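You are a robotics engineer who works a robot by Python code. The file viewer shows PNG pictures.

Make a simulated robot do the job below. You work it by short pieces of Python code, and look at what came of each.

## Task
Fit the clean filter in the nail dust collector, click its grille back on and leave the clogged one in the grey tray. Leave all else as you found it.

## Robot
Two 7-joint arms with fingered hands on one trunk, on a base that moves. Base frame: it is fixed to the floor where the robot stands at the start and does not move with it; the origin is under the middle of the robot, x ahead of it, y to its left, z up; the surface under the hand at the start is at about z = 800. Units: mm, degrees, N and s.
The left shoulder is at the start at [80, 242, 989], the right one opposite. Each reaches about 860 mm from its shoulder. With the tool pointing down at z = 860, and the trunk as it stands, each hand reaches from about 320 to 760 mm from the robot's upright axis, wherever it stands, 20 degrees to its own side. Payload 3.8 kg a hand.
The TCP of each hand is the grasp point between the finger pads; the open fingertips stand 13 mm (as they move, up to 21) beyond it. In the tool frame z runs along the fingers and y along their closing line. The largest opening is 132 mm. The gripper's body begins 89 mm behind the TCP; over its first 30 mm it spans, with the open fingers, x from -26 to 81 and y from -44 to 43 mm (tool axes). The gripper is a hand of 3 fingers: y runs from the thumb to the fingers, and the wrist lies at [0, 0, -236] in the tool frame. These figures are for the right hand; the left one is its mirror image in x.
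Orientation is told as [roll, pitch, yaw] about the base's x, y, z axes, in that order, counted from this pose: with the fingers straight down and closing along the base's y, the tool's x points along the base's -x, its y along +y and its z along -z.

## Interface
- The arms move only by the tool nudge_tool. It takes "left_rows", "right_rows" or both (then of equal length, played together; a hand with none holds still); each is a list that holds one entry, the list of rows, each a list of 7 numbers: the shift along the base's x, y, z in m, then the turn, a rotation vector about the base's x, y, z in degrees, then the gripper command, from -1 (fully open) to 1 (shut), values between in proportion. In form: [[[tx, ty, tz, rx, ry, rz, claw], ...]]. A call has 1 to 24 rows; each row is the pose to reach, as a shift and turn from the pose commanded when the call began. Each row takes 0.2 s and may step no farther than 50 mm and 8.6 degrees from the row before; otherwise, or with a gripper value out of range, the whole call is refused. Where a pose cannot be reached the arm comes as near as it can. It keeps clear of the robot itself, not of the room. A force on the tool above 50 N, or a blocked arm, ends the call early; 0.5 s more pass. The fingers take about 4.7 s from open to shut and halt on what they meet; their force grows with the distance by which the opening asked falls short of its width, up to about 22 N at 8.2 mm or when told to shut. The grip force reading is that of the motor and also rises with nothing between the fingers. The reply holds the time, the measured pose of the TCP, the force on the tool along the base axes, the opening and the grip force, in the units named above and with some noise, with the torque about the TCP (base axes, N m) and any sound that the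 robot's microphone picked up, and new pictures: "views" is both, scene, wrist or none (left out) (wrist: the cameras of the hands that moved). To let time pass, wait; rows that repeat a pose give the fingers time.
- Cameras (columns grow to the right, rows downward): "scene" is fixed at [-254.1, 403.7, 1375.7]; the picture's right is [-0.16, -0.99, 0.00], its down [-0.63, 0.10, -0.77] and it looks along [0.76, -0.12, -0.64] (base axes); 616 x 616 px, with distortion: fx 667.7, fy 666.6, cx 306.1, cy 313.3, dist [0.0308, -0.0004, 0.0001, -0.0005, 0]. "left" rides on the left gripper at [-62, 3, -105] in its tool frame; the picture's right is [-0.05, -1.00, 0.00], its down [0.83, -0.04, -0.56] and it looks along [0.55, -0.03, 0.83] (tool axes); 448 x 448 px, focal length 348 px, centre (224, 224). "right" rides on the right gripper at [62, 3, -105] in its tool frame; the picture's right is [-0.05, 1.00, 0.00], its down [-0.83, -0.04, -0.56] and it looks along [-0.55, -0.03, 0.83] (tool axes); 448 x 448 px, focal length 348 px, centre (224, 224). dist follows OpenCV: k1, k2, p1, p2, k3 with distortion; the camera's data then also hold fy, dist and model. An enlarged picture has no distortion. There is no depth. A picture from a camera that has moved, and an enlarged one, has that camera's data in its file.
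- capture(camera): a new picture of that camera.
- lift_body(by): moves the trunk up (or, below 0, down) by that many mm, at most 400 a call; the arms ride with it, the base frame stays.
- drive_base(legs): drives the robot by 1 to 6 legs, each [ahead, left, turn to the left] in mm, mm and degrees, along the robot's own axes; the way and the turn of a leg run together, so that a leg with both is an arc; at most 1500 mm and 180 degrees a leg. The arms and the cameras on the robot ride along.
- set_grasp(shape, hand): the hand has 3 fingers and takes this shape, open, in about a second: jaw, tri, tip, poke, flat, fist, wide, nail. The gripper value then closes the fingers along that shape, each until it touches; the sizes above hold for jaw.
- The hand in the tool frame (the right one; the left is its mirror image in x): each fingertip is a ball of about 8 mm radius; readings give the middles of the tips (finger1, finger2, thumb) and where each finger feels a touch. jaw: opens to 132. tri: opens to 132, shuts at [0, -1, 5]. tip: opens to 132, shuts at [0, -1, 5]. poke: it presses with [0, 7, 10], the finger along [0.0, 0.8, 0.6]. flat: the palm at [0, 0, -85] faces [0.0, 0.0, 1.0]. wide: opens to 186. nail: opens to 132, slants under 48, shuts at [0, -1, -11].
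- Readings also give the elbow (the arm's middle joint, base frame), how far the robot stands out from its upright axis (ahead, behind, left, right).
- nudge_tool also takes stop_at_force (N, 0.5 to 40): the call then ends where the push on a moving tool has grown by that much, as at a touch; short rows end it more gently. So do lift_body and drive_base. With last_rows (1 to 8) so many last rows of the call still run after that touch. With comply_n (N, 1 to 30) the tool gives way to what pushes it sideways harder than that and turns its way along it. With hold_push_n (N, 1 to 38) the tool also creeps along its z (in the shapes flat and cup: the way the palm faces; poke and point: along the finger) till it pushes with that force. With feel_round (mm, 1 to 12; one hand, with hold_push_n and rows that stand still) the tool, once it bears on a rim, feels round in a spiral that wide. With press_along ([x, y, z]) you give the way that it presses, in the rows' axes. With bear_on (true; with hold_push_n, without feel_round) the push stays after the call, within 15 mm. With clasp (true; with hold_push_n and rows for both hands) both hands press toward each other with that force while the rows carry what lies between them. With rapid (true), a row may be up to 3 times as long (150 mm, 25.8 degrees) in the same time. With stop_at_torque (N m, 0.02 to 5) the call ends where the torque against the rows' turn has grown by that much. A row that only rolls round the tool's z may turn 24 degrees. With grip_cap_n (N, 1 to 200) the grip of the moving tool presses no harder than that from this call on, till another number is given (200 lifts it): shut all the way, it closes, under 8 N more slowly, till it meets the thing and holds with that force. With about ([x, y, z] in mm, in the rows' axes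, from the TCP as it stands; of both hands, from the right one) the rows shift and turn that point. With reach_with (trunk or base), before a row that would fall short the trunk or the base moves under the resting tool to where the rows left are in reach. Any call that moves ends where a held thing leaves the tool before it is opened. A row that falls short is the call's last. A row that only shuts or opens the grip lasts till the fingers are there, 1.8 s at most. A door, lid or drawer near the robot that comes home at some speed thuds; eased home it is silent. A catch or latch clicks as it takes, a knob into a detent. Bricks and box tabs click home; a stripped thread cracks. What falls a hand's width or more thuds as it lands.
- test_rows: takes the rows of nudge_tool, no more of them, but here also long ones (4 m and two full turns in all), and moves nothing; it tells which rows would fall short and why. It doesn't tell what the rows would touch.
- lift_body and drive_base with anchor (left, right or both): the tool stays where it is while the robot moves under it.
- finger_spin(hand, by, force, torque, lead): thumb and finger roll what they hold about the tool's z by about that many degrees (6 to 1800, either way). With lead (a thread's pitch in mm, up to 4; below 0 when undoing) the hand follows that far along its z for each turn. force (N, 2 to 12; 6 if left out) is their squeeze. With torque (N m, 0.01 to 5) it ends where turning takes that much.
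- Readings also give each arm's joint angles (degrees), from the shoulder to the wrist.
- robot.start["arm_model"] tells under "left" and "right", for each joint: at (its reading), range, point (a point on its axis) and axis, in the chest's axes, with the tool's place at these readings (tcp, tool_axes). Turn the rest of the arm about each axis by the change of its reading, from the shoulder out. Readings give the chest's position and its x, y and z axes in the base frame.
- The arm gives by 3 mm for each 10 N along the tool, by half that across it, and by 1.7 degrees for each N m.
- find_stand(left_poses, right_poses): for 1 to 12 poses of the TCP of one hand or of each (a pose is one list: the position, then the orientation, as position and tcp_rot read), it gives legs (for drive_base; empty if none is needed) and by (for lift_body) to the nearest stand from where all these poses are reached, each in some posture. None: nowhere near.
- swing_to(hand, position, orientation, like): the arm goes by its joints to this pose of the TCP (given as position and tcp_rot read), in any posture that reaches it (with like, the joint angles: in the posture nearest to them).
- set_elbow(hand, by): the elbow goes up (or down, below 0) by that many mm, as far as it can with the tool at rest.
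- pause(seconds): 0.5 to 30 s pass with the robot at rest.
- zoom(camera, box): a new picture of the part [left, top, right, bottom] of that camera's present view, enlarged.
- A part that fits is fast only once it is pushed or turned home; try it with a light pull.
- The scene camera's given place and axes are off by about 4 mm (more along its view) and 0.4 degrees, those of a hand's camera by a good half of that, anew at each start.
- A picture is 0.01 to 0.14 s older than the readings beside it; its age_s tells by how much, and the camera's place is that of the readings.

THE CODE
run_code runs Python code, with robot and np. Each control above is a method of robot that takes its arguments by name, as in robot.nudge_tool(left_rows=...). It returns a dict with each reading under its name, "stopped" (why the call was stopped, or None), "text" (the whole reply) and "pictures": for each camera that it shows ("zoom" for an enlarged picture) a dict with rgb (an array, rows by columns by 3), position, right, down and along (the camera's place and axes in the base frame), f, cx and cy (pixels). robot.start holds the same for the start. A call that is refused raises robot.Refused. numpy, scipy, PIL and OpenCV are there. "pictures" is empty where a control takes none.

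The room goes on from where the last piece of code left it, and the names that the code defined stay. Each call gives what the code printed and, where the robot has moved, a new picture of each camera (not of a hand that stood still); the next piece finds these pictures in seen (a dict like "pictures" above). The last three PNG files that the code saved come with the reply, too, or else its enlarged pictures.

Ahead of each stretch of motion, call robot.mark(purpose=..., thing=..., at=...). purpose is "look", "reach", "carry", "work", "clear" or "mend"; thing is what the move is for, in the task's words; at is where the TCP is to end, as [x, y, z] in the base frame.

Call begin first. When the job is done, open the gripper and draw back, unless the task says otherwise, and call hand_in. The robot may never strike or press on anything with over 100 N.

Request:
begin()

```text
The code runs in /workdir/runs/start0.
time_s: 0.0
left_position: [382.5, 401.2, 1002.7]
left_tcp_rot: [0.0, 0.0, 0.0]
left_ft_force: [0.4, -0.3, 0.4]
left_wrist_torque: [0.02, -0.03, 0.02]
left_finger_gap: 131.9
left_grasp_force: 0.1
left_shape: jaw
left_fingertips: [[-12.0, 73.9, 4.5], [11.9, 73.2, 4.8], [-0.3, -75.5, 4.1]]
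left_joint angles: [23.9, 109.9, 42.8, 105.2, -62.3, 115.2, -53.5]
left_elbow: [156.4, 536.4, 1098.2]
right_position: [370.3, 29.7, 1002.3]
right_tcp_rot: [-0.1, 0.0, -0.1]
right_ft_force: [0.2, -0.7, -0.1]
right_wrist_torque: [0.01, 0.01, 0.01]
right_finger_gap: 131.8
right_grasp_force: 0.0
right_shape: jaw
right_fingertips: [[12.1, 73.8, 5.0], [-12.2, 74.1, 5.3], [0.5, -75.7, 3.8]]
right_joint angles: [133.9, 34.2, -49.2, 101.5, 111.3, -115.0, 15.1]
right_elbow: [410.7, -234.3, 1100.9]
trunk travel left (down, up): [-301.0, 180.0]
robot x, y, heading: [0.4, 1.2, 0.3]
stands out: [479.0, 289.0, 608.0, 308.0]
chest position: [54.6, -0.9, 1002.3]
chest axes: [[0.844, 0.0, -0.5364], [0.0, 1.0, 0.0], [0.5364, 0.0, 0.844]]
at 0 s; pictures: scene, right, left
```

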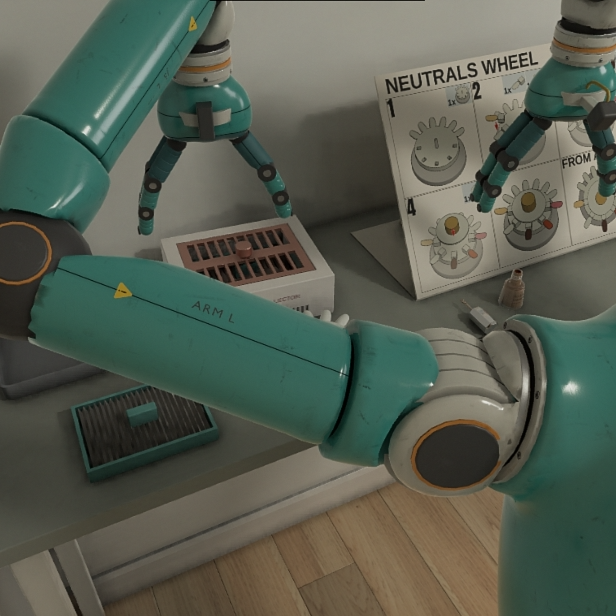

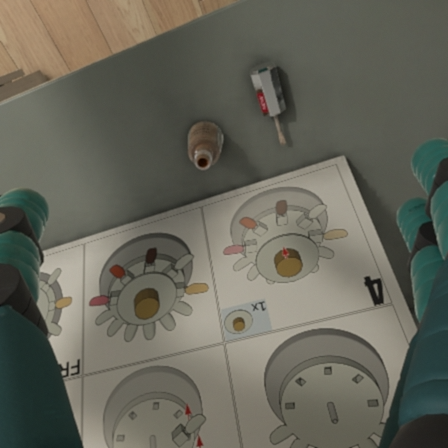

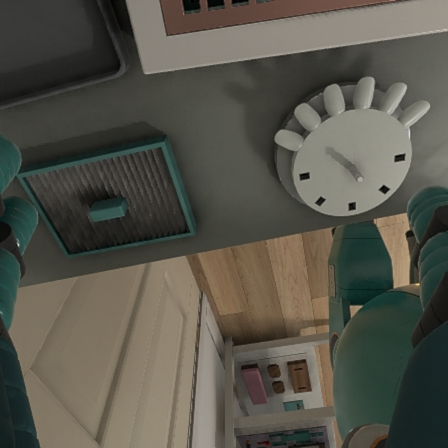

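```python
from PIL import Image
import json
print(robot.start.keys())
for k,v in robot.start['pictures'].items():
    print(k,{a:(b if a!='rgb' else b.shape) for a,b in v.items()})
print(robot.start['arm_model'])
z1=robot.zoom(camera='scene',box=[150,190,350,390])
z2=robot.zoom(camera='scene',box=[50,340,250,540])
z3=robot.zoom(camera='left',box=[0,80,220,300])
print(z1['text'])
```

```text
dict_keys(['stopped', 'text', 'time_s', 'left_position', 'left_tcp_rot', 'left_ft_force', 'left_wrist_torque', 'left_finger_gap', 'left_grasp_force', 'left_shape', 'left_fingertips', 'left_joint angles', 'left_elbow', 'right_position', 'right_tcp_rot', 'right_ft_force', 'right_wrist_torque', 'right_finger_gap', 'right_grasp_force', 'right_shape', 'right_fingertips', 'right_joint angles', 'right_elbow', 'trunk travel left (down, up)', 'robot x, y, heading', 'stands out', 'chest position', 'chest axes', 'pictures', 'arm_model'])
scene {'position': array([-254.1,  403.7, 1375.7]), 'right': array([-0.1589, -0.9873,  0.    ]), 'down': array([-0.6281,  0.1011, -0.7716]), 'along': array([ 0.7618, -0.1226, -0.6361]), 'f': 667.7, 'cx': 306.1, 'cy': 313.3, 'fy': 666.6, 'dist': array([ 0.0308, -0.0004,  0.0001, -0.0005,  0.    ]), 'model': 'radial', 'age_s': 0.078, 'rgb': (616, 616, 3)}
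right {'position': array([ 307.8,   32.2, 1106.6]), 'right': array([ 5.320e-02,  9.986e-01, -4.000e-04]), 'down': array([ 0.8307, -0.044 ,  0.5548]), 'along': array([ 0.5541, -0.0299, -0.8319]), 'f': 348.0, 'cx': 224.0, 'cy': 224.0, 'age_s': 0.072, 'rgb': (448, 448, 3)}
left {'position': array([ 446.7,  403.6, 1106.2]), 'right': array([ 5.210e-02, -9.987e-01,  2.000e-04]), 'down': array([-0.8311, -0.0433,  0.5544]), 'along': array([-0.5537, -0.0291, -0.8323]), 'f': 348.0, 'cx': 224.0, 'cy': 224.0, 'age_s': 0.07, 'rgb': (448, 448, 3)}
{'left': {'at': [23.93, 109.89, 42.84, 105.22, -62.33, 115.16, -53.5], 'range': [[-66.0, 170.0], [-23.0, 147.0], [-147.0, 147.0], [2.0, 144.0], [-164.0, 164.0], [-115.0, 115.0], [-172.0, 172.0]], 'point': [[20.0, 173.9, 0.0], [28.3, 242.4, 1.7], [26.4, 333.5, 34.2], [33.8, 537.0, 135.8], [73.1, 510.3, 223.5], [151.2, 401.3, 375.0], [180.7, 401.3, 328.6]], 'axis': [[0.0, -0.9553, -0.2955], [0.9141, -0.1198, 0.3874], [0.0191, -0.9415, -0.3364], [0.9186, 0.1494, -0.3659], [-0.386, 0.5385, -0.749], [0.502, 0.8038, 0.3192], [-0.5364, -0.0002, 0.8439]], 'slides': [False, False, False, False, False, False, False], 'tcp': [278.0, 401.3, 175.6], 'tool_axes': [[-0.8439, 0.0001, -0.5364], [0.0, 1.0, 0.0002], [0.5364, 0.0002, -0.8439]]}, 'right': {'at': [133.88, 34.19, -49.22, 101.5, 111.26, -115.0, 15.08], 'range': [[-66.0, 170.0], [-23.0, 147.0], [-147.0, 147.0], [2.0, 144.0], [-164.0, 164.0], [-115.0, 115.0], [-172.0, 172.0]], 'point': [[20.0, -173.9, 0.0], [34.7, -232.7, 33.0], [101.4, -240.8, 102.6], [248.3, -233.7, 276.3], [226.1, -147.6, 321.5], [140.1, 29.6, 368.2], [169.6, 29.6, 321.8]], 'axis': [[0.0, -0.9553, 0.2955], [0.6931, -0.213, -0.6886], [0.6893, -0.0834, 0.7196], [-0.6625, -0.4746, 0.5796], [-0.4248, 0.8753, 0.2312], [0.8153, 0.2588,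 0.518], [0.5363, 0.0003, -0.8441]], 'slides': [False, False, False, False, False, False, False], 'tcp': [266.9, 29.6, 168.8], 'tool_axes': [[-0.8441, 0.0014, -0.5363], [0.0011, 1.0, 0.001], [0.5363, 0.0003, -0.8441]]}}
3.08 times; it has an f, cx and cy of its own
at 0 s; pictures: 002_zoom.png, 003_zoom.png, 004_zoom.png
```

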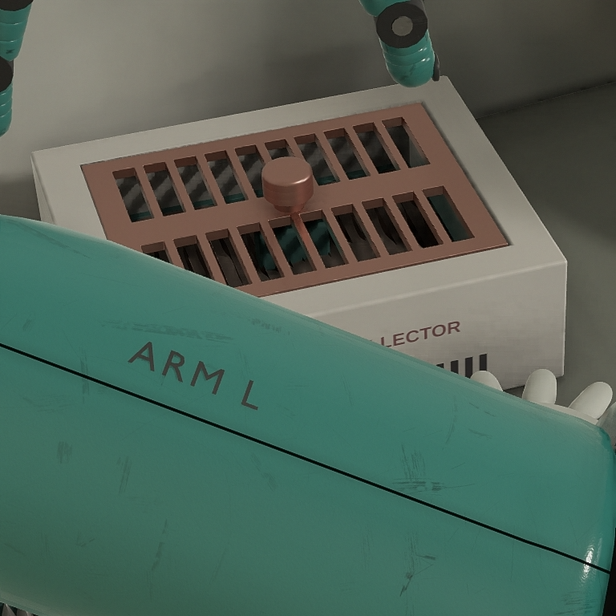

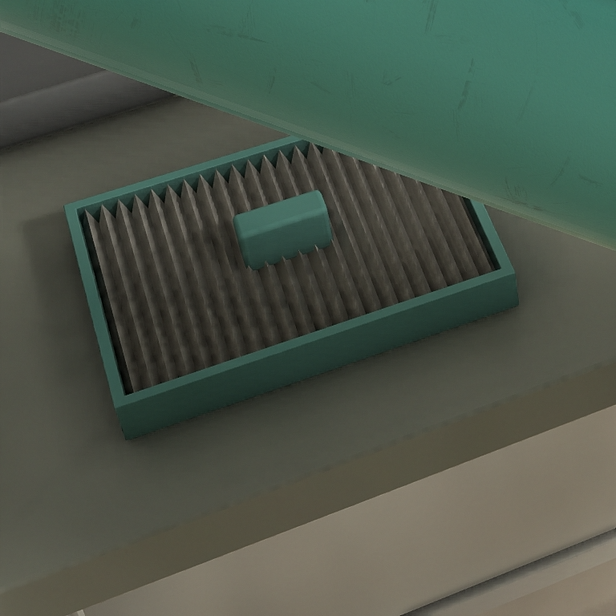

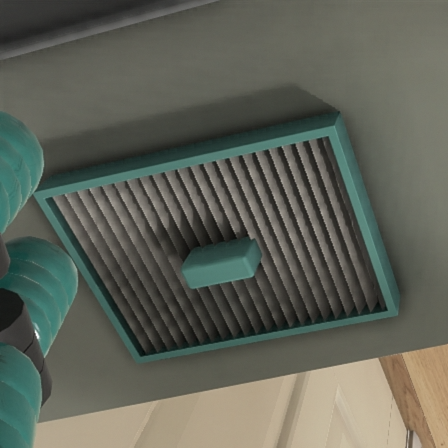

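```python
z1=robot.zoom(camera='scene',box=[0,280,160,440])
z2=robot.zoom(camera='scene',box=[190,205,300,315])
z3=robot.zoom(camera='left',box=[0,0,224,224])
```

```text
at 0 s; pictures: 005_zoom.png, 006_zoom.png, 007_zoom.png
```

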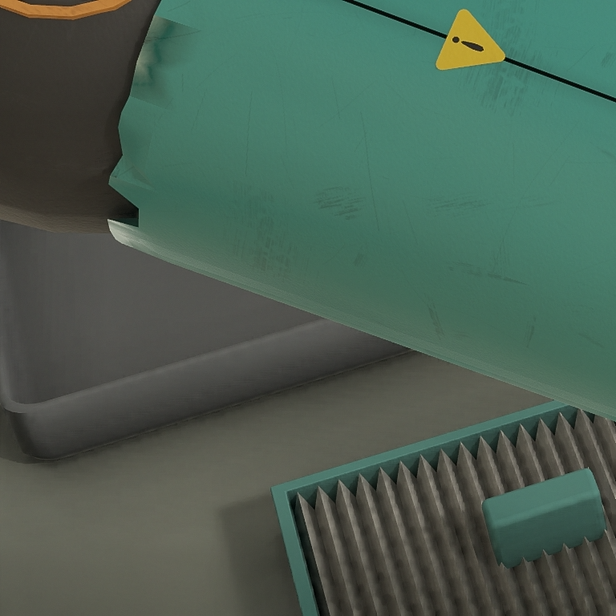

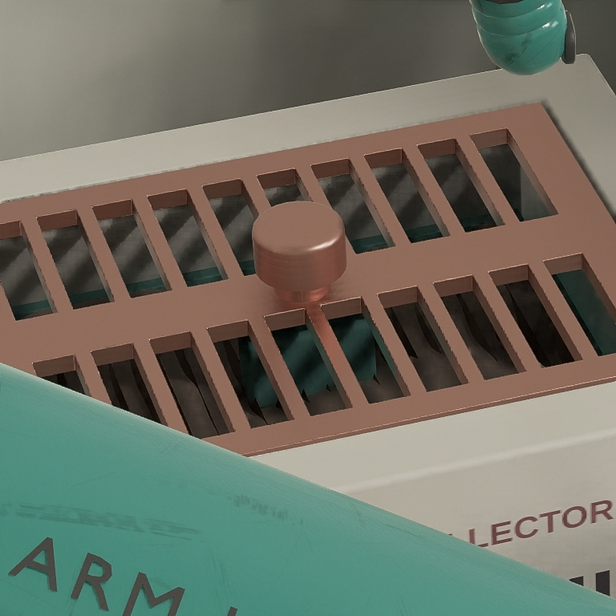

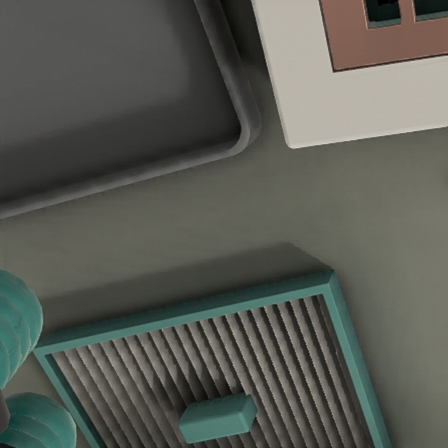

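```python
import cv2
def ray(p,u,v):
    x=(u-p['cx'])/p['f']; y=(v-p['cy'])/p.get('fy',p['f'])
    if 'dist' in p and p['dist'] is not None and np.any(p['dist']):
        K=np.array([[p['f'],0,p['cx']],[0,p.get('fy',p['f']),p['cy']],[0,0,1.]])
        x,y=cv2.undistortPoints(np.array([[[u,v]]],float),K,np.array(p['dist'],float))[0,0]
    d=np.array(p['along'])+x*np.array(p['right'])+y*np.array(p['down'])
    return np.array(p['position'],float),d/np.linalg.norm(d)
def onz(p,u,v,z):
    o,d=ray(p,u,v); return o+d*(z-o[2])/d[2]
def tri(*obs):
    A=np.zeros((3,3));b=np.zeros(3);rs=[ray(*o) for o in obs]
    for o,d in rs:
        M=np.eye(3)-np.outer(d,d);A+=M;b+=M@o
    X=np.linalg.solve(A,b)
    return X.round(1),[round(float(np.linalg.norm(np.cross(X-o,d))),1) for o,d in rs]
def proj(p,X):
    X=np.atleast_2d(X)-np.array(p['position'])
    z=X@np.array(p['along']);x=X@np.array(p['right'])/z;y=X@np.array(p['down'])/z
    if 'dist' in p and p['dist'] is not None and np.any(p['dist']):
        k1,k2,p1,p2,k3=p['dist'];r2=x*x+y*y;s=1+k1*r2+k2*r2*r2+k3*r2**3
        x,y=x*s+2*p1*x*y+p2*(r2+2*x*x),y*s+p1*(r2+2*y*y)+2*p2*x*y
    return np.stack([p['cx']+p['f']*x,p['cy']+p.get('fy',p['f'])*y],1)
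S0=robot.start['pictures']['scene'];L0=robot.start['pictures']['left'];R0=robot.start['pictures']['right']
zs=robot.zoom(camera='scene',box=[50,340,250,540])['pictures']['zoom']
zl=robot.zoom(camera='left',box=[0,80,220,300])['pictures']['zoom']
print({a:b for a,b in zs.items() if a!='rgb'})
print('filter far left',tri((zs,65,206),(zl,35,193)))
print('filter near left',tri((zs,115,403),(zl,138,363)))
print('filter near right',tri((zs,515,270),(zl,397,316)))
zc=robot.zoom(camera='scene',box=[150,190,350,390])['pictures']['zoom']
for z in (860,870,880,890,900):
    print(z,[onz(zc,*q,z).round() for q in [(31,152),(447,75),(567,261),(81,165),(422,101),(510,243)]], onz(L0,144,73,z).round(),onz(L0,166,35,z).round())
```

```text
{'position': array([-254.1,  403.7, 1375.7]), 'right': array([-0.1589, -0.9873,  0.    ]), 'down': array([-0.6281,  0.1011, -0.7716]), 'along': array([ 0.7618, -0.1226, -0.6361]), 'f': 2060.8, 'cx': 787.3, 'cy': -82.2, 'age_s': 0.078}
filter far left (array([297.2, 584.5, 814.5]), [1.6, 1.6])
filter near left (array([201.5, 557.2, 816.6]), [0.8, 0.8])
filter near right (array([238.3, 422.2, 815.9]), [0.2, 0.2])
860 [array([557., 480., 860.]), array([594., 283., 860.]), array([436., 255., 860.]), array([543., 458., 860.]), array([572., 298., 860.]), array([453., 277., 860.])] [400. 454. 860.] [423. 439. 860.]
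870 [array([541., 479., 870.]), array([577., 286., 870.]), array([422., 258., 870.]), array([527., 457., 870.]), array([556., 301., 870.]), array([439., 279., 870.])] [402. 452. 870.] [424. 437. 870.]
880 [array([526., 477., 880.]), array([561., 288., 880.]), array([409., 261., 880.]), array([512., 456., 880.]), array([540., 303., 880.]), array([425., 282., 880.])] [403. 450. 880.] [425. 436. 880.]
890 [array([510., 476., 890.]), array([544., 290., 890.]), array([396., 264., 890.]), array([496., 455., 890.]), array([524., 305., 890.]), array([411., 284., 890.])] [405. 448. 890.] [426. 434. 890.]
900 [array([494., 474., 900.]), array([528., 293., 900.]), array([382., 267., 900.]), array([481., 454., 900.]), array([508., 307., 900.]), array([398., 287., 900.])] [407. 446. 900.] [427. 433. 900.]
at 0 s; pictures: 008_zoom.png, 009_zoom.png, 010_zoom.png
```

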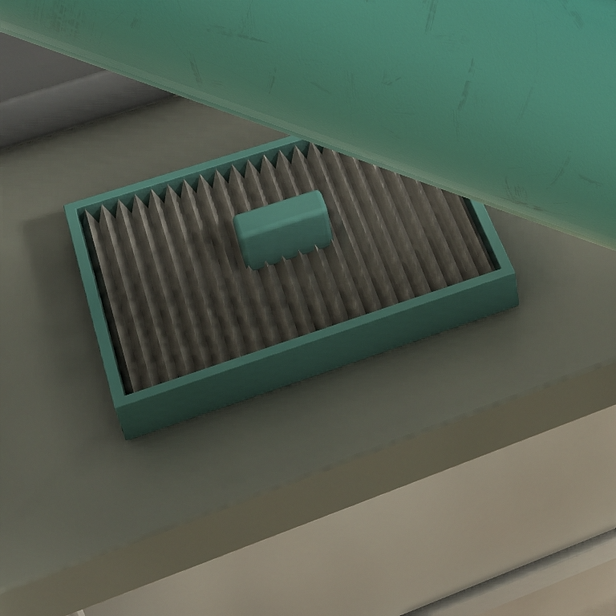

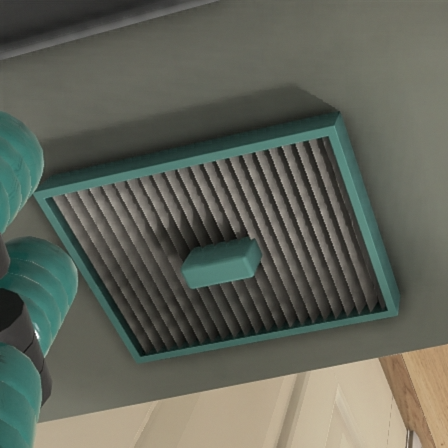

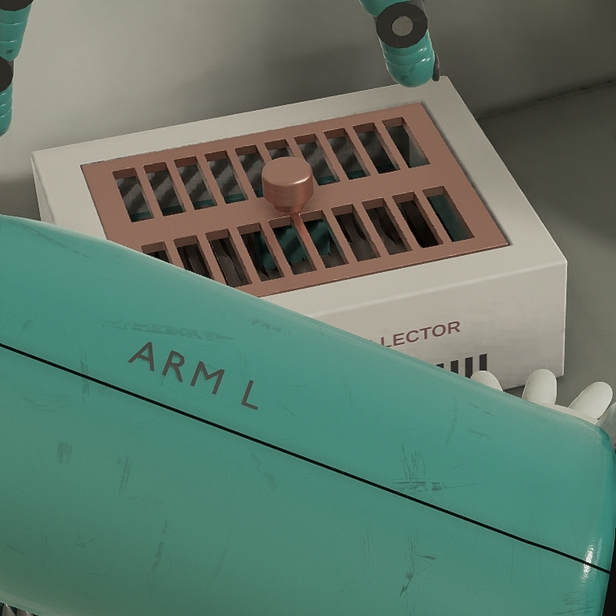

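```python
def ortho(p,z,xr=(100,750),yr=(-250,900),s=1.0,grid=True,gain=1.0):
    xs=np.arange(xr[1],xr[0],-1/s);ys=np.arange(yr[1],yr[0],-1/s)
    Y,X=np.meshgrid(ys,xs)
    P=np.stack([X.ravel(),Y.ravel(),np.full(X.size,z)],1)
    uv=proj(p,P).astype(np.float32)
    uv[((P-p['position'])@p['along'])<10]=-100
    im=cv2.remap(np.ascontiguousarray(p['rgb']),uv[:,0].reshape(X.shape)-0.5,uv[:,1].reshape(X.shape)-0.5,cv2.INTER_CUBIC)
    im=np.clip(im*float(gain),0,255).astype(np.uint8)
    if grid:
        g=grid if grid is not True else 100
        for x in range(int(np.ceil(xr[0]/g)*g),int(xr[1]),g):
            r=int(round((xr[1]-x)*s));cv2.line(im,(0,r),(im.shape[1],r),(255,255,0),1);cv2.putText(im,str(x),(2,r-2),0,0.4,(255,255,0))
        for y in range(int(np.ceil(yr[0]/g)*g),int(yr[1]),g):
            c=int(round((yr[1]-y)*s));cv2.line(im,(c,0),(c,im.shape[0]),(255,255,0),1);cv2.putText(im,str(y),(c+2,12),0,0.4,(255,255,0))
    return im
a=ortho(S0,800,gain=1.4);b=ortho(L0,800,gain=1.4);c=ortho(R0,800,gain=1.4)
Image.fromarray(a).save('o1.png');b[:,700:]=c[:,700:];Image.fromarray(b).save('o2.png')
for yaw in (-80,100):
    print(yaw,robot.find_stand(left_poses=[[497,368,878,0,0,yaw],[497,368,960,0,0,yaw],[497,368,835,0,0,yaw],[268,503,825,0,0,yaw+5],[268,503,930,0,0,yaw+5],[460,590,830,0,0,yaw],[460,590,930,0,0,yaw]])['text'])
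```

```text
-80 legs: [[75.0, 0.0, 0.0]]
by: 0.0
100 legs: [[75.0, 0.0, 0.0]]
by: 0.0
at 0 s; pictures: scene, o1.png, o2.png
```

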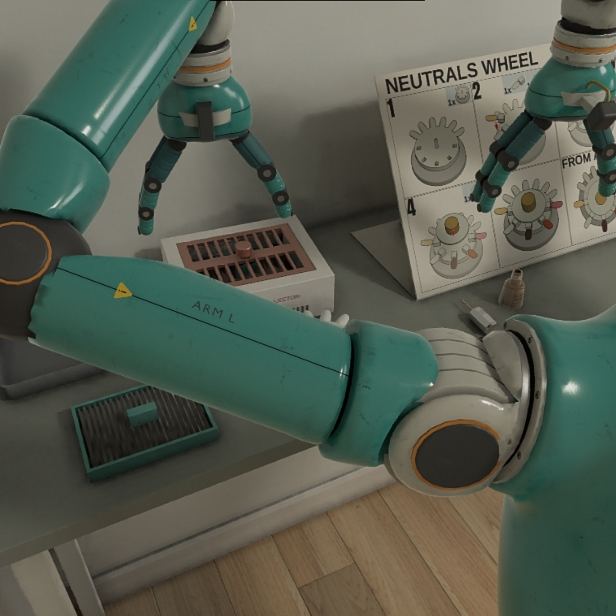

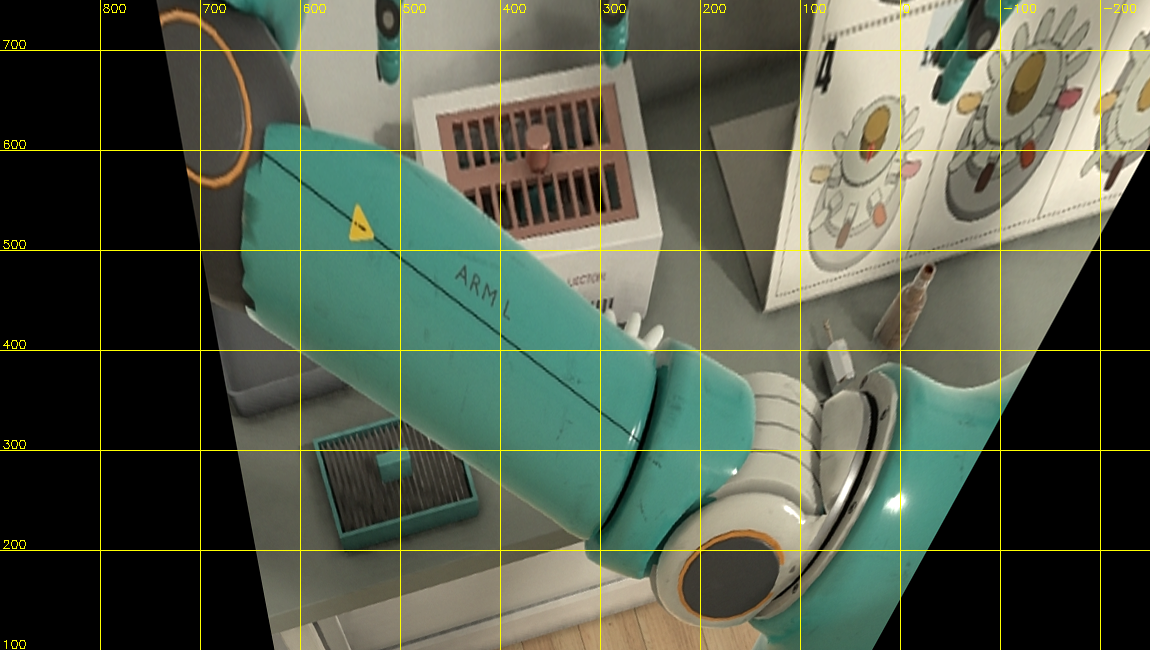

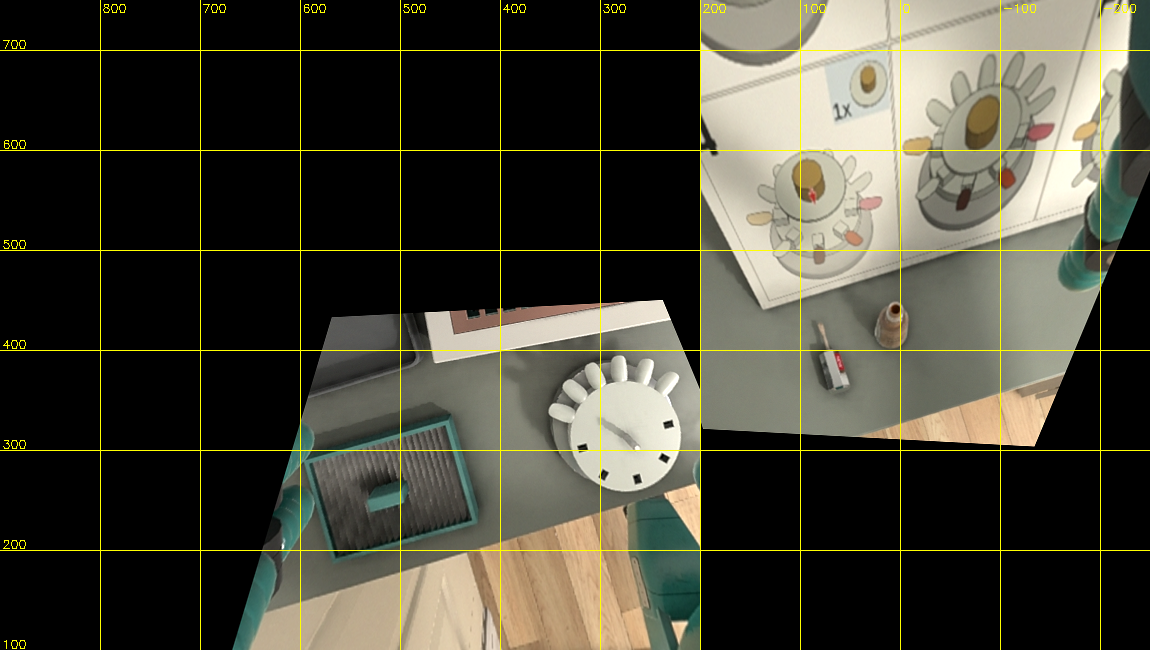

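```python
from scipy.spatial.transform import Rotation as Rot
p0=np.array(robot.start['left_position'])
def tr(pts,p0=p0,y0=0):
    rows=[[*((np.array(p[:3])-p0)/1000),0,0,p[3]-y0,0] for p in pts]
    return robot.test_rows(left_rows=[rows])['text']
print(tr([[470,350,970,-80],[497,368,940,-80],[497,368,878,-80],[497,368,835,-80],[497,368,920,-80],[440,590,920,-75],[440,590,830,-75],[440,590,920,-75],[268,503,900,-75],[268,503,825,-75],[268,503,900,-75],[230,700,900,-75],[230,700,820,-75]]))
print(tr([[470,350,970,100],[497,368,940,100],[497,368,878,100],[497,368,835,100],[497,368,920,100],[440,590,920,105],[440,590,830,105],[440,590,920,105],[268,503,900,105],[268,503,825,105],[268,503,900,105],[230,700,900,105],[230,700,820,105]]))
for q in [[497,368,878],[497,368,940],[497,368,835],[268,503,825],[268,503,900],[440,590,830],[440,590,900]]:
    print(q,robot.find_stand(left_poses=[q+[0,0,-80]])['text'].replace('\n',' '))
```

```text
left hand would fall short: row 12, 13 (row 12: joint 6, 7 at its end (1 is at the shoulder); short by 81.0 mm and 0.0 degrees; another posture of the arm reaches the last pose; with reach_with the robot looks for a place from which the rows are in reach)
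left fingertips at the last pose, as now bent (base frame): [[306.0, 708.0, 814.0], [300.0, 731.0, 814.0], [159.0, 681.0, 815.0]]
every row is in reach
left fingertips at the last pose, as now bent (base frame): [[157.0, 693.0, 814.0], [163.0, 669.0, 814.0], [304.0, 720.0, 815.0]]
[497, 368, 878] legs: [] by: 0.0
[497, 368, 940] legs: [] by: 0.0
[497, 368, 835] legs: [] by: 0.0
[268, 503, 825] legs: [] by: 0.0
[268, 503, 900] legs: [] by: 0.0
[440, 590, 830] legs: [[0.0, 75.0, 0.0]] by: 0.0
[440, 590, 900] legs: [[75.0, 0.0, 0.0]] by: 0.0
at 0 s; pictures: scene
```

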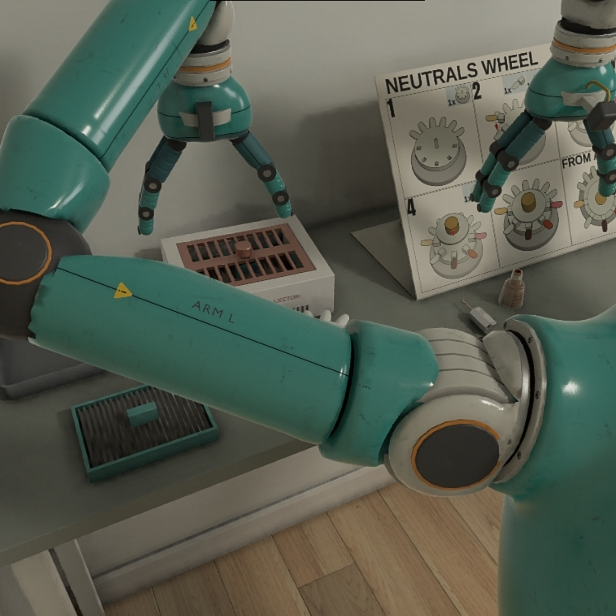

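```python
def claw(g): return float(np.clip(1-2*g/132,-1,1))
state={'r':robot.start,'claw':-1.0}
def show(r):
    print('stopped:',r['stopped'],'| t',r['time_s'],'pos',r['left_position'],'rot',r['left_tcp_rot'],'F',r['left_ft_force'],'T',r['left_wrist_torque'],'gap',r['left_finger_gap'],'grip',r['left_grasp_force'])
    print('  joints',r['left_joint angles'],'tips',r['left_fingertips'])
    for k in r:
        if k not in robot.start and k!='pictures': print('  ',k,r[k])
def Rm(rpy): return Rot.from_euler('xyz',rpy,degrees=True)
def plan(pts,rpy=None,c=None,n=None,step=32,rstep=6.0,blend=25,rot_span=(0,1),claw_span=(0,1),p0=None,r0=None):
    r=state['r'];p0=np.array(r['left_position'] if p0 is None else p0,float);R0_=Rm(r['left_tcp_rot'] if r0 is None else r0)
    rv=np.zeros(3) if rpy is None else (Rm(rpy)*R0_.inv()).as_rotvec(degrees=True)
    P=[p0]+[np.array(p,float) for p in pts]
    path=[P[0]]
    for i in range(1,len(P)-1):
        a,b,cc=P[i-1],P[i],P[i+1]
        la,lc=np.linalg.norm(b-a),np.linalg.norm(cc-b)
        s=b+(a-b)/la*min(blend,la/2);e=b+(cc-b)/lc*min(blend,lc/2)
        for t in np.linspace(0,1,12): path.append((1-t)**2*s+2*t*(1-t)*b+t*t*e)
    path.append(P[-1]);path=np.array(path)
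    d=np.r_[0,np.cumsum(np.linalg.norm(np.diff(path,axis=0),axis=1))];L=d[-1]
    if n is None: n=int(min(24,max(2,np.ceil(max(L/step,np.linalg.norm(rv)/rstep))+1)))
    v=np.minimum(1,np.minimum(np.arange(1,n+1),np.arange(n,0,-1))/2.5);u=np.cumsum(v)/v.sum()
    c0=state['claw'];c=c0 if c is None else c
    rows=[]
    for t in u:
        p=np.array([np.interp(t*L,d,path[:,k]) for k in range(3)])
        tr_=np.clip((t-rot_span[0])/(rot_span[1]-rot_span[0]),0,1);tc=np.clip((t-claw_span[0])/(claw_span[1]-claw_span[0]),0,1)
        rows.append([float(x) for x in (*((p-p0)/1000),*(rv*tr_),c0+(c-c0)*tc)])
    return rows
def run(rows,**kw):
    r=robot.nudge_tool(left_rows=[rows],**kw);state['r']=r;state['claw']=rows[-1][6];show(r);return r
robot.mark(purpose='reach',thing='grille of the nail dust collector',at=[495,366,960])
rows=plan([[495,366,960]],rpy=[0,0,-80],c=claw(56))
print(len(rows),robot.test_rows(left_rows=[rows])['text'])
r=run(rows)
```

```text
15 every row is in reach
left fingertips at the last pose, as now bent (base frame): [[571.0, 367.0, 954.0], [567.0, 391.0, 954.0], [422.0, 353.0, 955.0]]
stopped: None | t 3.5 pos [496.6, 365.7, 957.8] rot [-0.1, 0.3, -80.1] F [-0.6, 0.2, -0.7] T [0.01, -0.03, 0.0] gap 51.2 grip 0.0
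  joints [-0.3, 132.9, 40.4, 88.2, -55.2, 90.4, -145.4] tips [[-11.6, 32.5, 4.8], [12.1, 33.3, 4.8], [0.1, -32.8, 4.4]]
   left joints allow a turn about the tool's z of [30.0, -330.0]
at 4 s; pictures: scene, left
```

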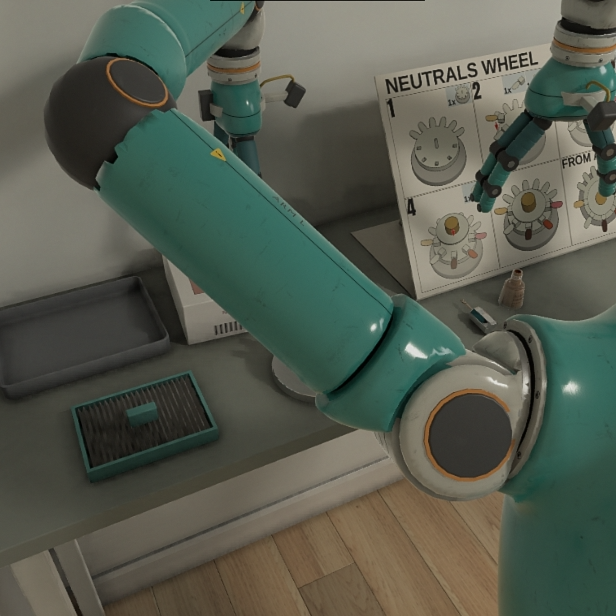

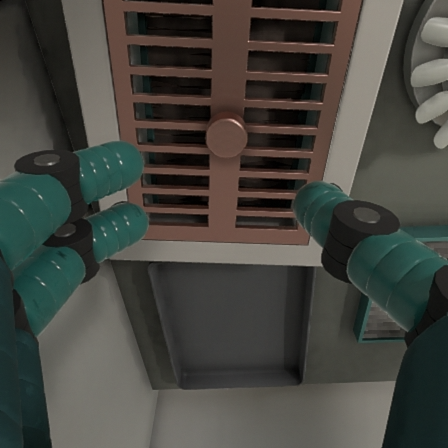

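```python
S1=seen['scene'];L1=seen['left']
a=ortho(S1,800,gain=1.4,xr=(100,700),yr=(-100,800));b=ortho(L1,800,gain=1.4,xr=(100,700),yr=(-100,800))
Image.fromarray(np.vstack([a,b])).save('o1.png')
zk=robot.zoom(camera='left',box=[90,0,370,280])['pictures']['zoom']
Image.fromarray(zk['rgb']).resize((896,896),Image.BICUBIC).save('zk.png')
zf=robot.zoom(camera='scene',box=[60,345,230,515])['pictures']['zoom']
Image.fromarray(zf['rgb']).save('zf.png')
```

```text
at 4 s; pictures: o1.png, zk.png, zf.png
```

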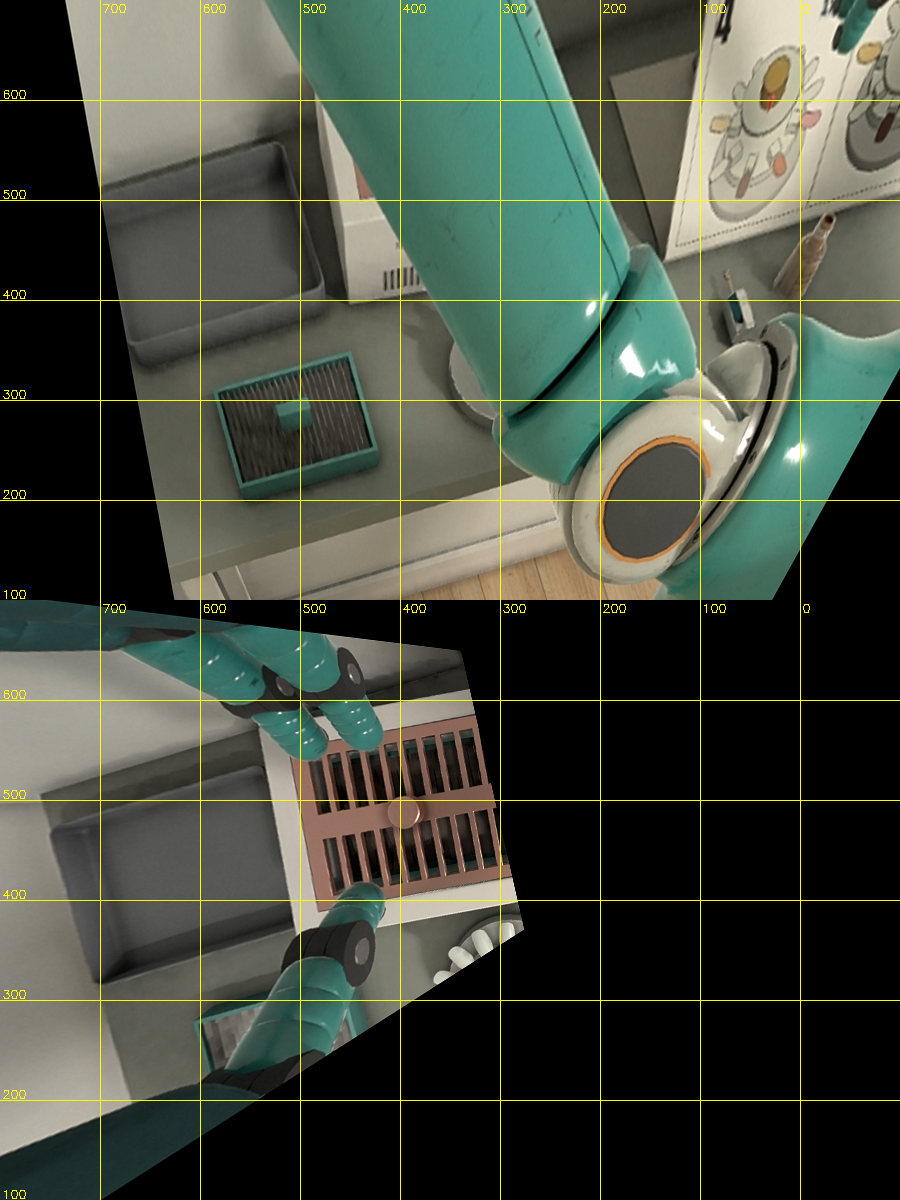

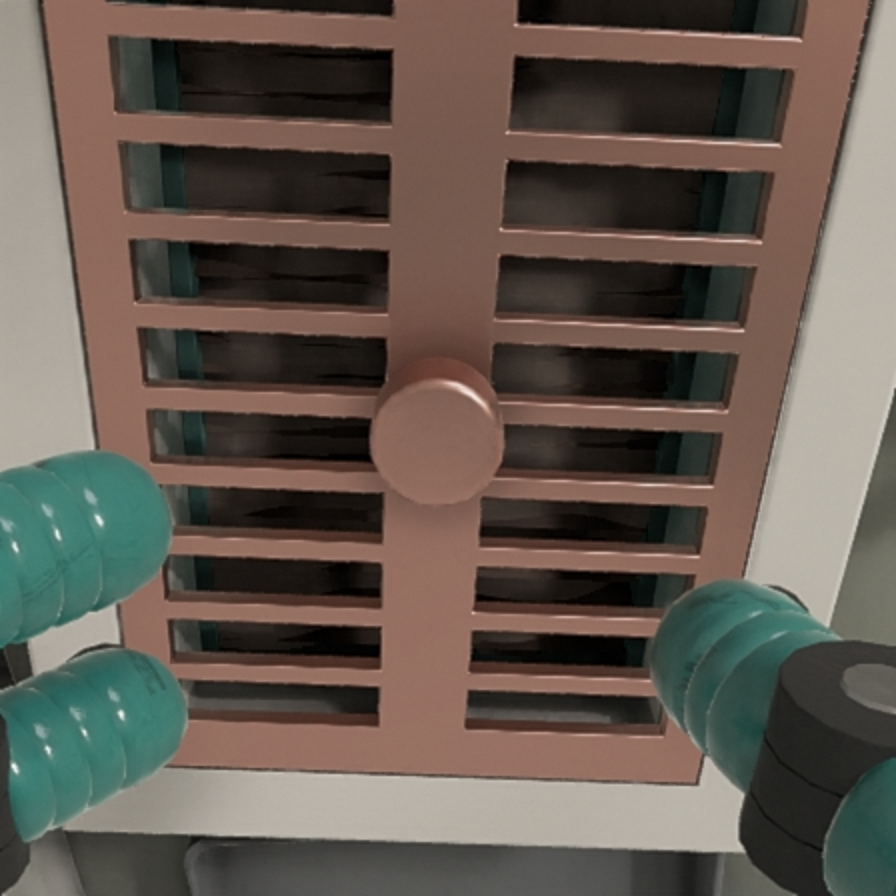

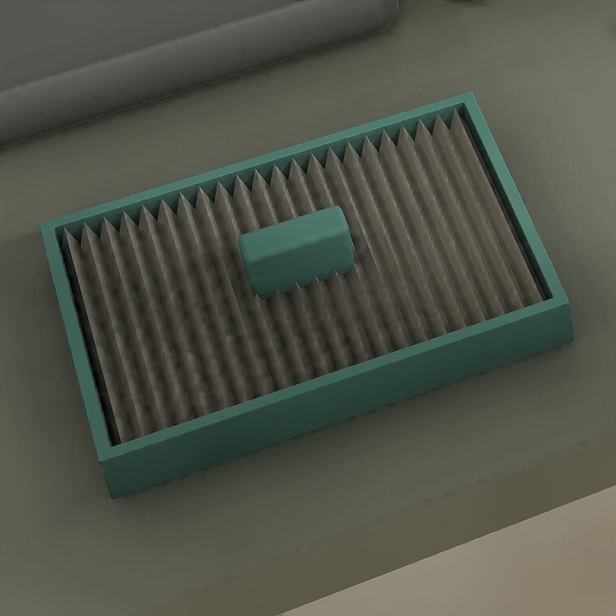

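```python
print(r['left_elbow'],r['stands out'],r['chest position'])
def uv_(P):
    a=np.radians(15);return np.array([P[0]*np.cos(a)+P[1]*np.sin(a),-P[0]*np.sin(a)+P[1]*np.cos(a)]).round()
zc2=dict(zc)
print('knob top',tri((zk,436/2,443/2),(zc,287,171)))
print('grille far-left',tri((L1,134,238),(zc,81,165)))
print('grille near-left',tri((zk,699/2,783/2),(L0,166,35)))
for z in (855,860,865):
    print(z,onz(zk,699/2,783/2,z).round(1),onz(zk,865/2,0,z).round(1),onz(zk,42/2,0,z).round(1),onz(zk,95/2,445/2,z).round(1),onz(zk,165/2,766/2,z).round(1))
for q in [(187,256),(205,295),(225,340)]:
    P=onz(L0,*q,0);print('floor',P.round(),uv_(P))
for q in [(158,392),(149,446)]:
    o,d=ray(L1,*q);a=np.radians(15);U=np.array([np.cos(a),np.sin(a),0])
    for uu in (690,700,710):
        P=o+d*(uu-o@U)/(d@U);print('corner',uu,P.round(),uv_(P))
Image.fromarray(L0['rgb']).resize((896,896),Image.BICUBIC).save('a.png')
zz=robot.zoom(camera='left',box=[100,224,324,448])['pictures']['zoom'];Image.fromarray(zz['rgb']).save('b.png')
zz=robot.zoom(camera='scene',box=[0,416,200,616])['pictures']['zoom'];Image.fromarray(zz['rgb']).save('c.png')
```

```text
[220.8, 465.2, 1176.9] [567.0, 289.0, 544.0, 308.0] [54.6, -1.0, 1002.3]
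knob top (array([495.2, 368.2, 878.6]), [0.3, 0.3])
grille far-left (array([541.1, 459.1, 862.4]), [1.6, 1.6])
grille near-left (array([421.8, 436.3, 868. ]), [1.9, 1.9])
855 [414.1 444.  855. ] [443.4 291.5 855. ] [570.1 320.2 855. ] [557.7 392.  855. ] [537.3 466.9 855. ]
860 [416.4 440.6 860. ] [445.1 291.7 860. ] [568.7 319.8 860. ] [556.6 389.8 860. ] [536.7 463.  860. ]
865 [418.8 437.2 865. ] [446.7 292.  865. ] [567.3 319.4 865. ] [555.5 387.7 865. ] [536.1 459.  865. ]
floor [-453.  507.    0.] [-307.  607.]
floor [-670.  429.    0.] [-536.  588.]
floor [-972.  324.    0.] [-855.  565.]
corner 690 [497. 810. 774.] [690. 653.]
corner 700 [496. 853. 749.] [700. 695.]
corner 710 [495. 896. 725.] [710. 737.]
corner 690 [498. 809. 848.] [690. 652.]
corner 700 [496. 852. 830.] [700. 694.]
corner 710 [495. 895. 812.] [710. 736.]
at 4 s; pictures: a.png, b.png, c.png
```

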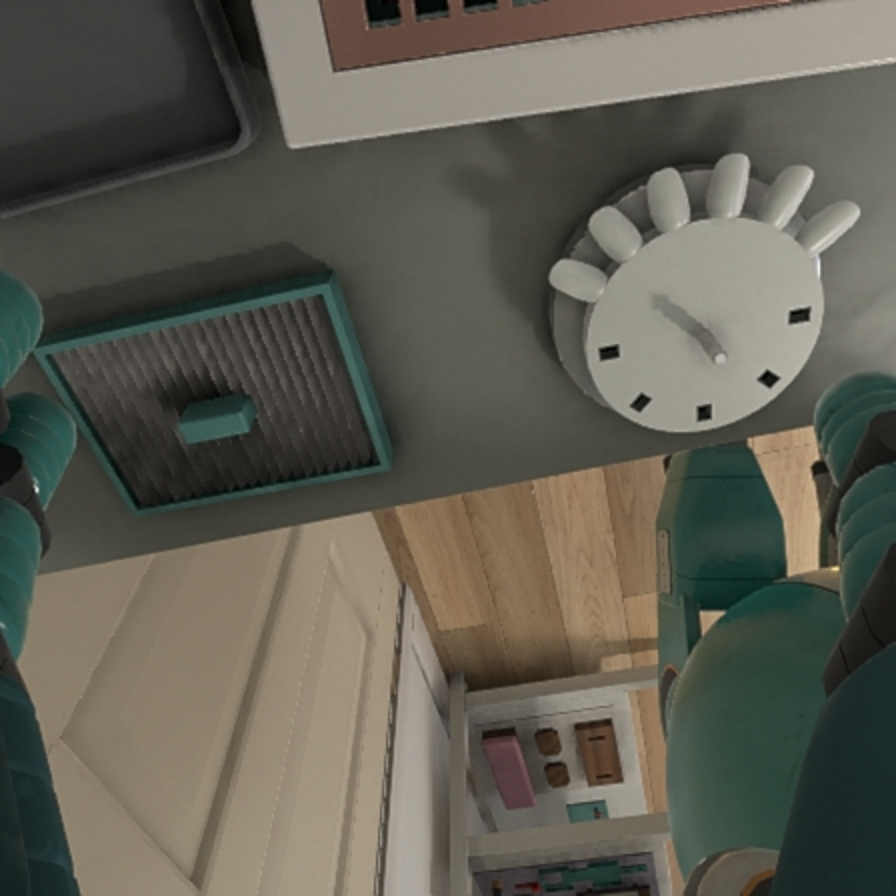

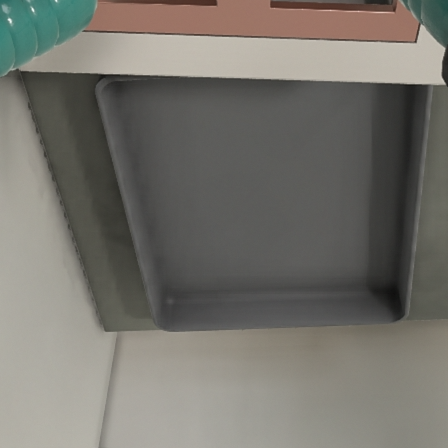

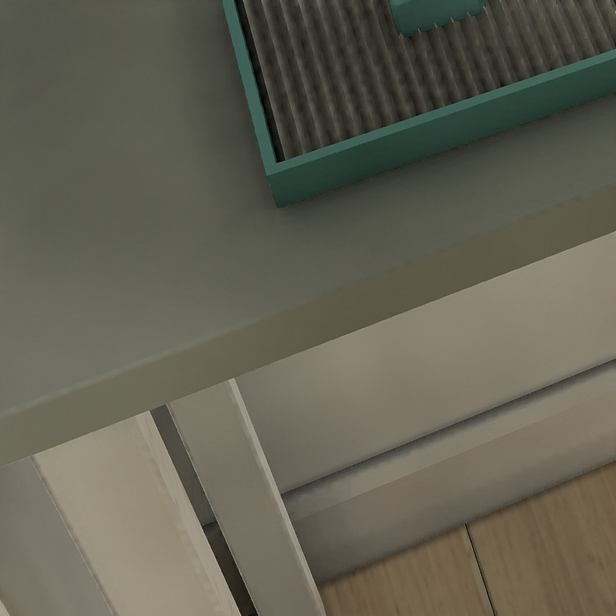

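```python
T0=np.diag([-1.,1,-1])
def toolR(r,h='left'): return Rm(r[h+'_tcp_rot']).as_matrix()@T0
def tips(r,h='left'): return np.array(r[h+'_position'])+np.array(r[h+'_fingertips'])@toolR(r,h).T
def overlay_tips(p,r,s=2):
    im=np.array(Image.fromarray(p['rgb']).resize((p['rgb'].shape[1]*s,)*2,Image.BICUBIC))
    for t in tips(r):
        d=t-p['position'];d/=np.linalg.norm(d);a=np.cross(d,[0,0,1]);a/=np.linalg.norm(a);b=np.cross(d,a)
        C=np.array([t+8*(a*np.cos(k)+b*np.sin(k)) for k in np.linspace(0,6.29,60)])
        cv2.polylines(im,[(proj(p,C)*s).astype(np.int32)],True,(255,255,0),1)
    return im
zz=robot.zoom(camera='left',box=[80,60,380,360])['pictures']['zoom']
Image.fromarray(overlay_tips(zz,r)).save('a.png')
Image.fromarray(overlay_tips(L0,robot.start)).save('b.png')
print([onz(zk,436/2,443/2,z).round(1) for z in (878,880,882)])
```

```text
[array([495.2, 368.7, 878. ]), array([495.4, 368. , 880. ]), array([495.6, 367.3, 882. ])]
at 4 s; pictures: a.png, b.png
```

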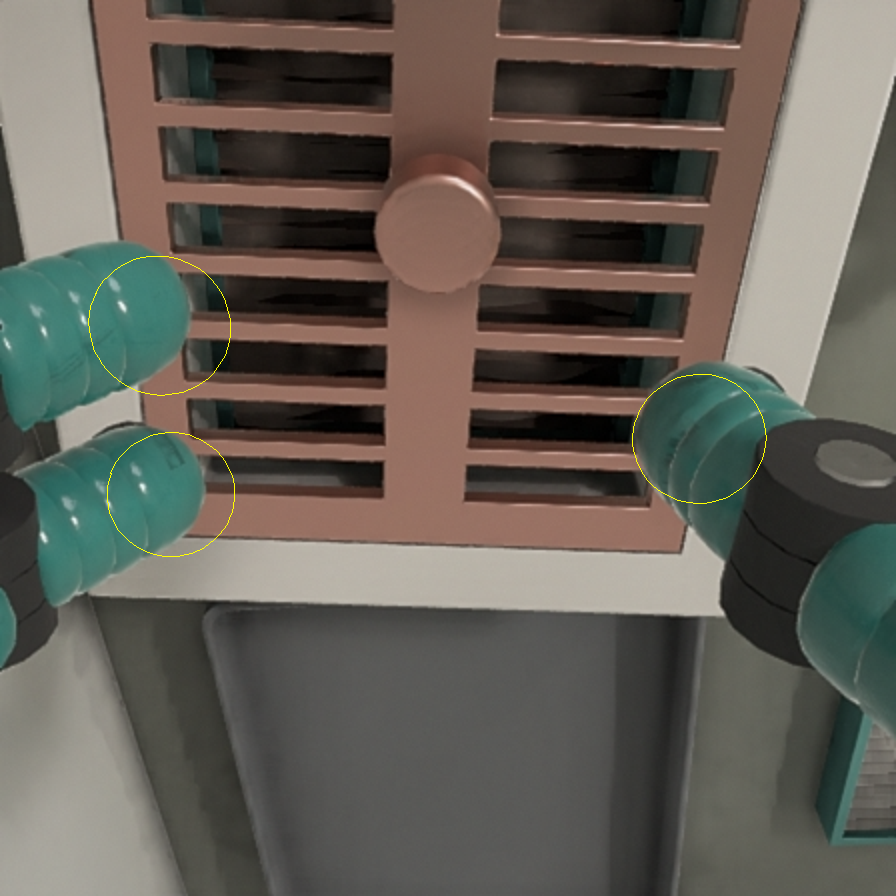

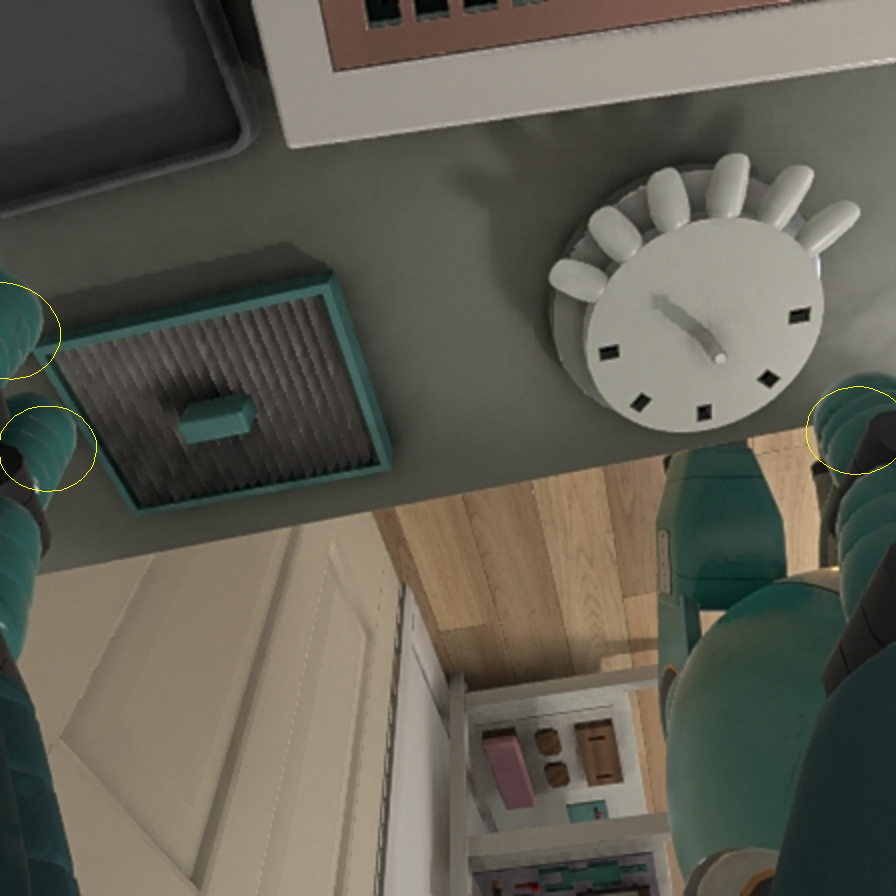

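```python
robot.mark(purpose='reach',thing='knob of the grille',at=[493,368,878])
r=run(plan([[493,368,887]],rpy=[0,0,-80],c=claw(42),n=6))
z2=robot.zoom(camera='left',box=[74,40,374,340])['pictures']['zoom']
Image.fromarray(overlay_tips(z2,r)).save('a.png')
```

```text
stopped: None | t 5.2 pos [492.7, 368.1, 889.3] rot [0.3, -0.4, -80.0] F [-0.4, 0.1, 0.7] T [-0.02, 0.0, 0.0] gap 40.6 grip 0.1
  joints [-4.5, 129.6, 37.3, 96.1, -59.0, 80.4, -143.1] tips [[-12.3, 28.2, 4.9], [12.3, 28.0, 5.2], [-0.4, -30.1, 3.8]]
   left joints allow a turn about the tool's z of [30.0, -330.0]
at 5 s; pictures: scene, left, a.png
```

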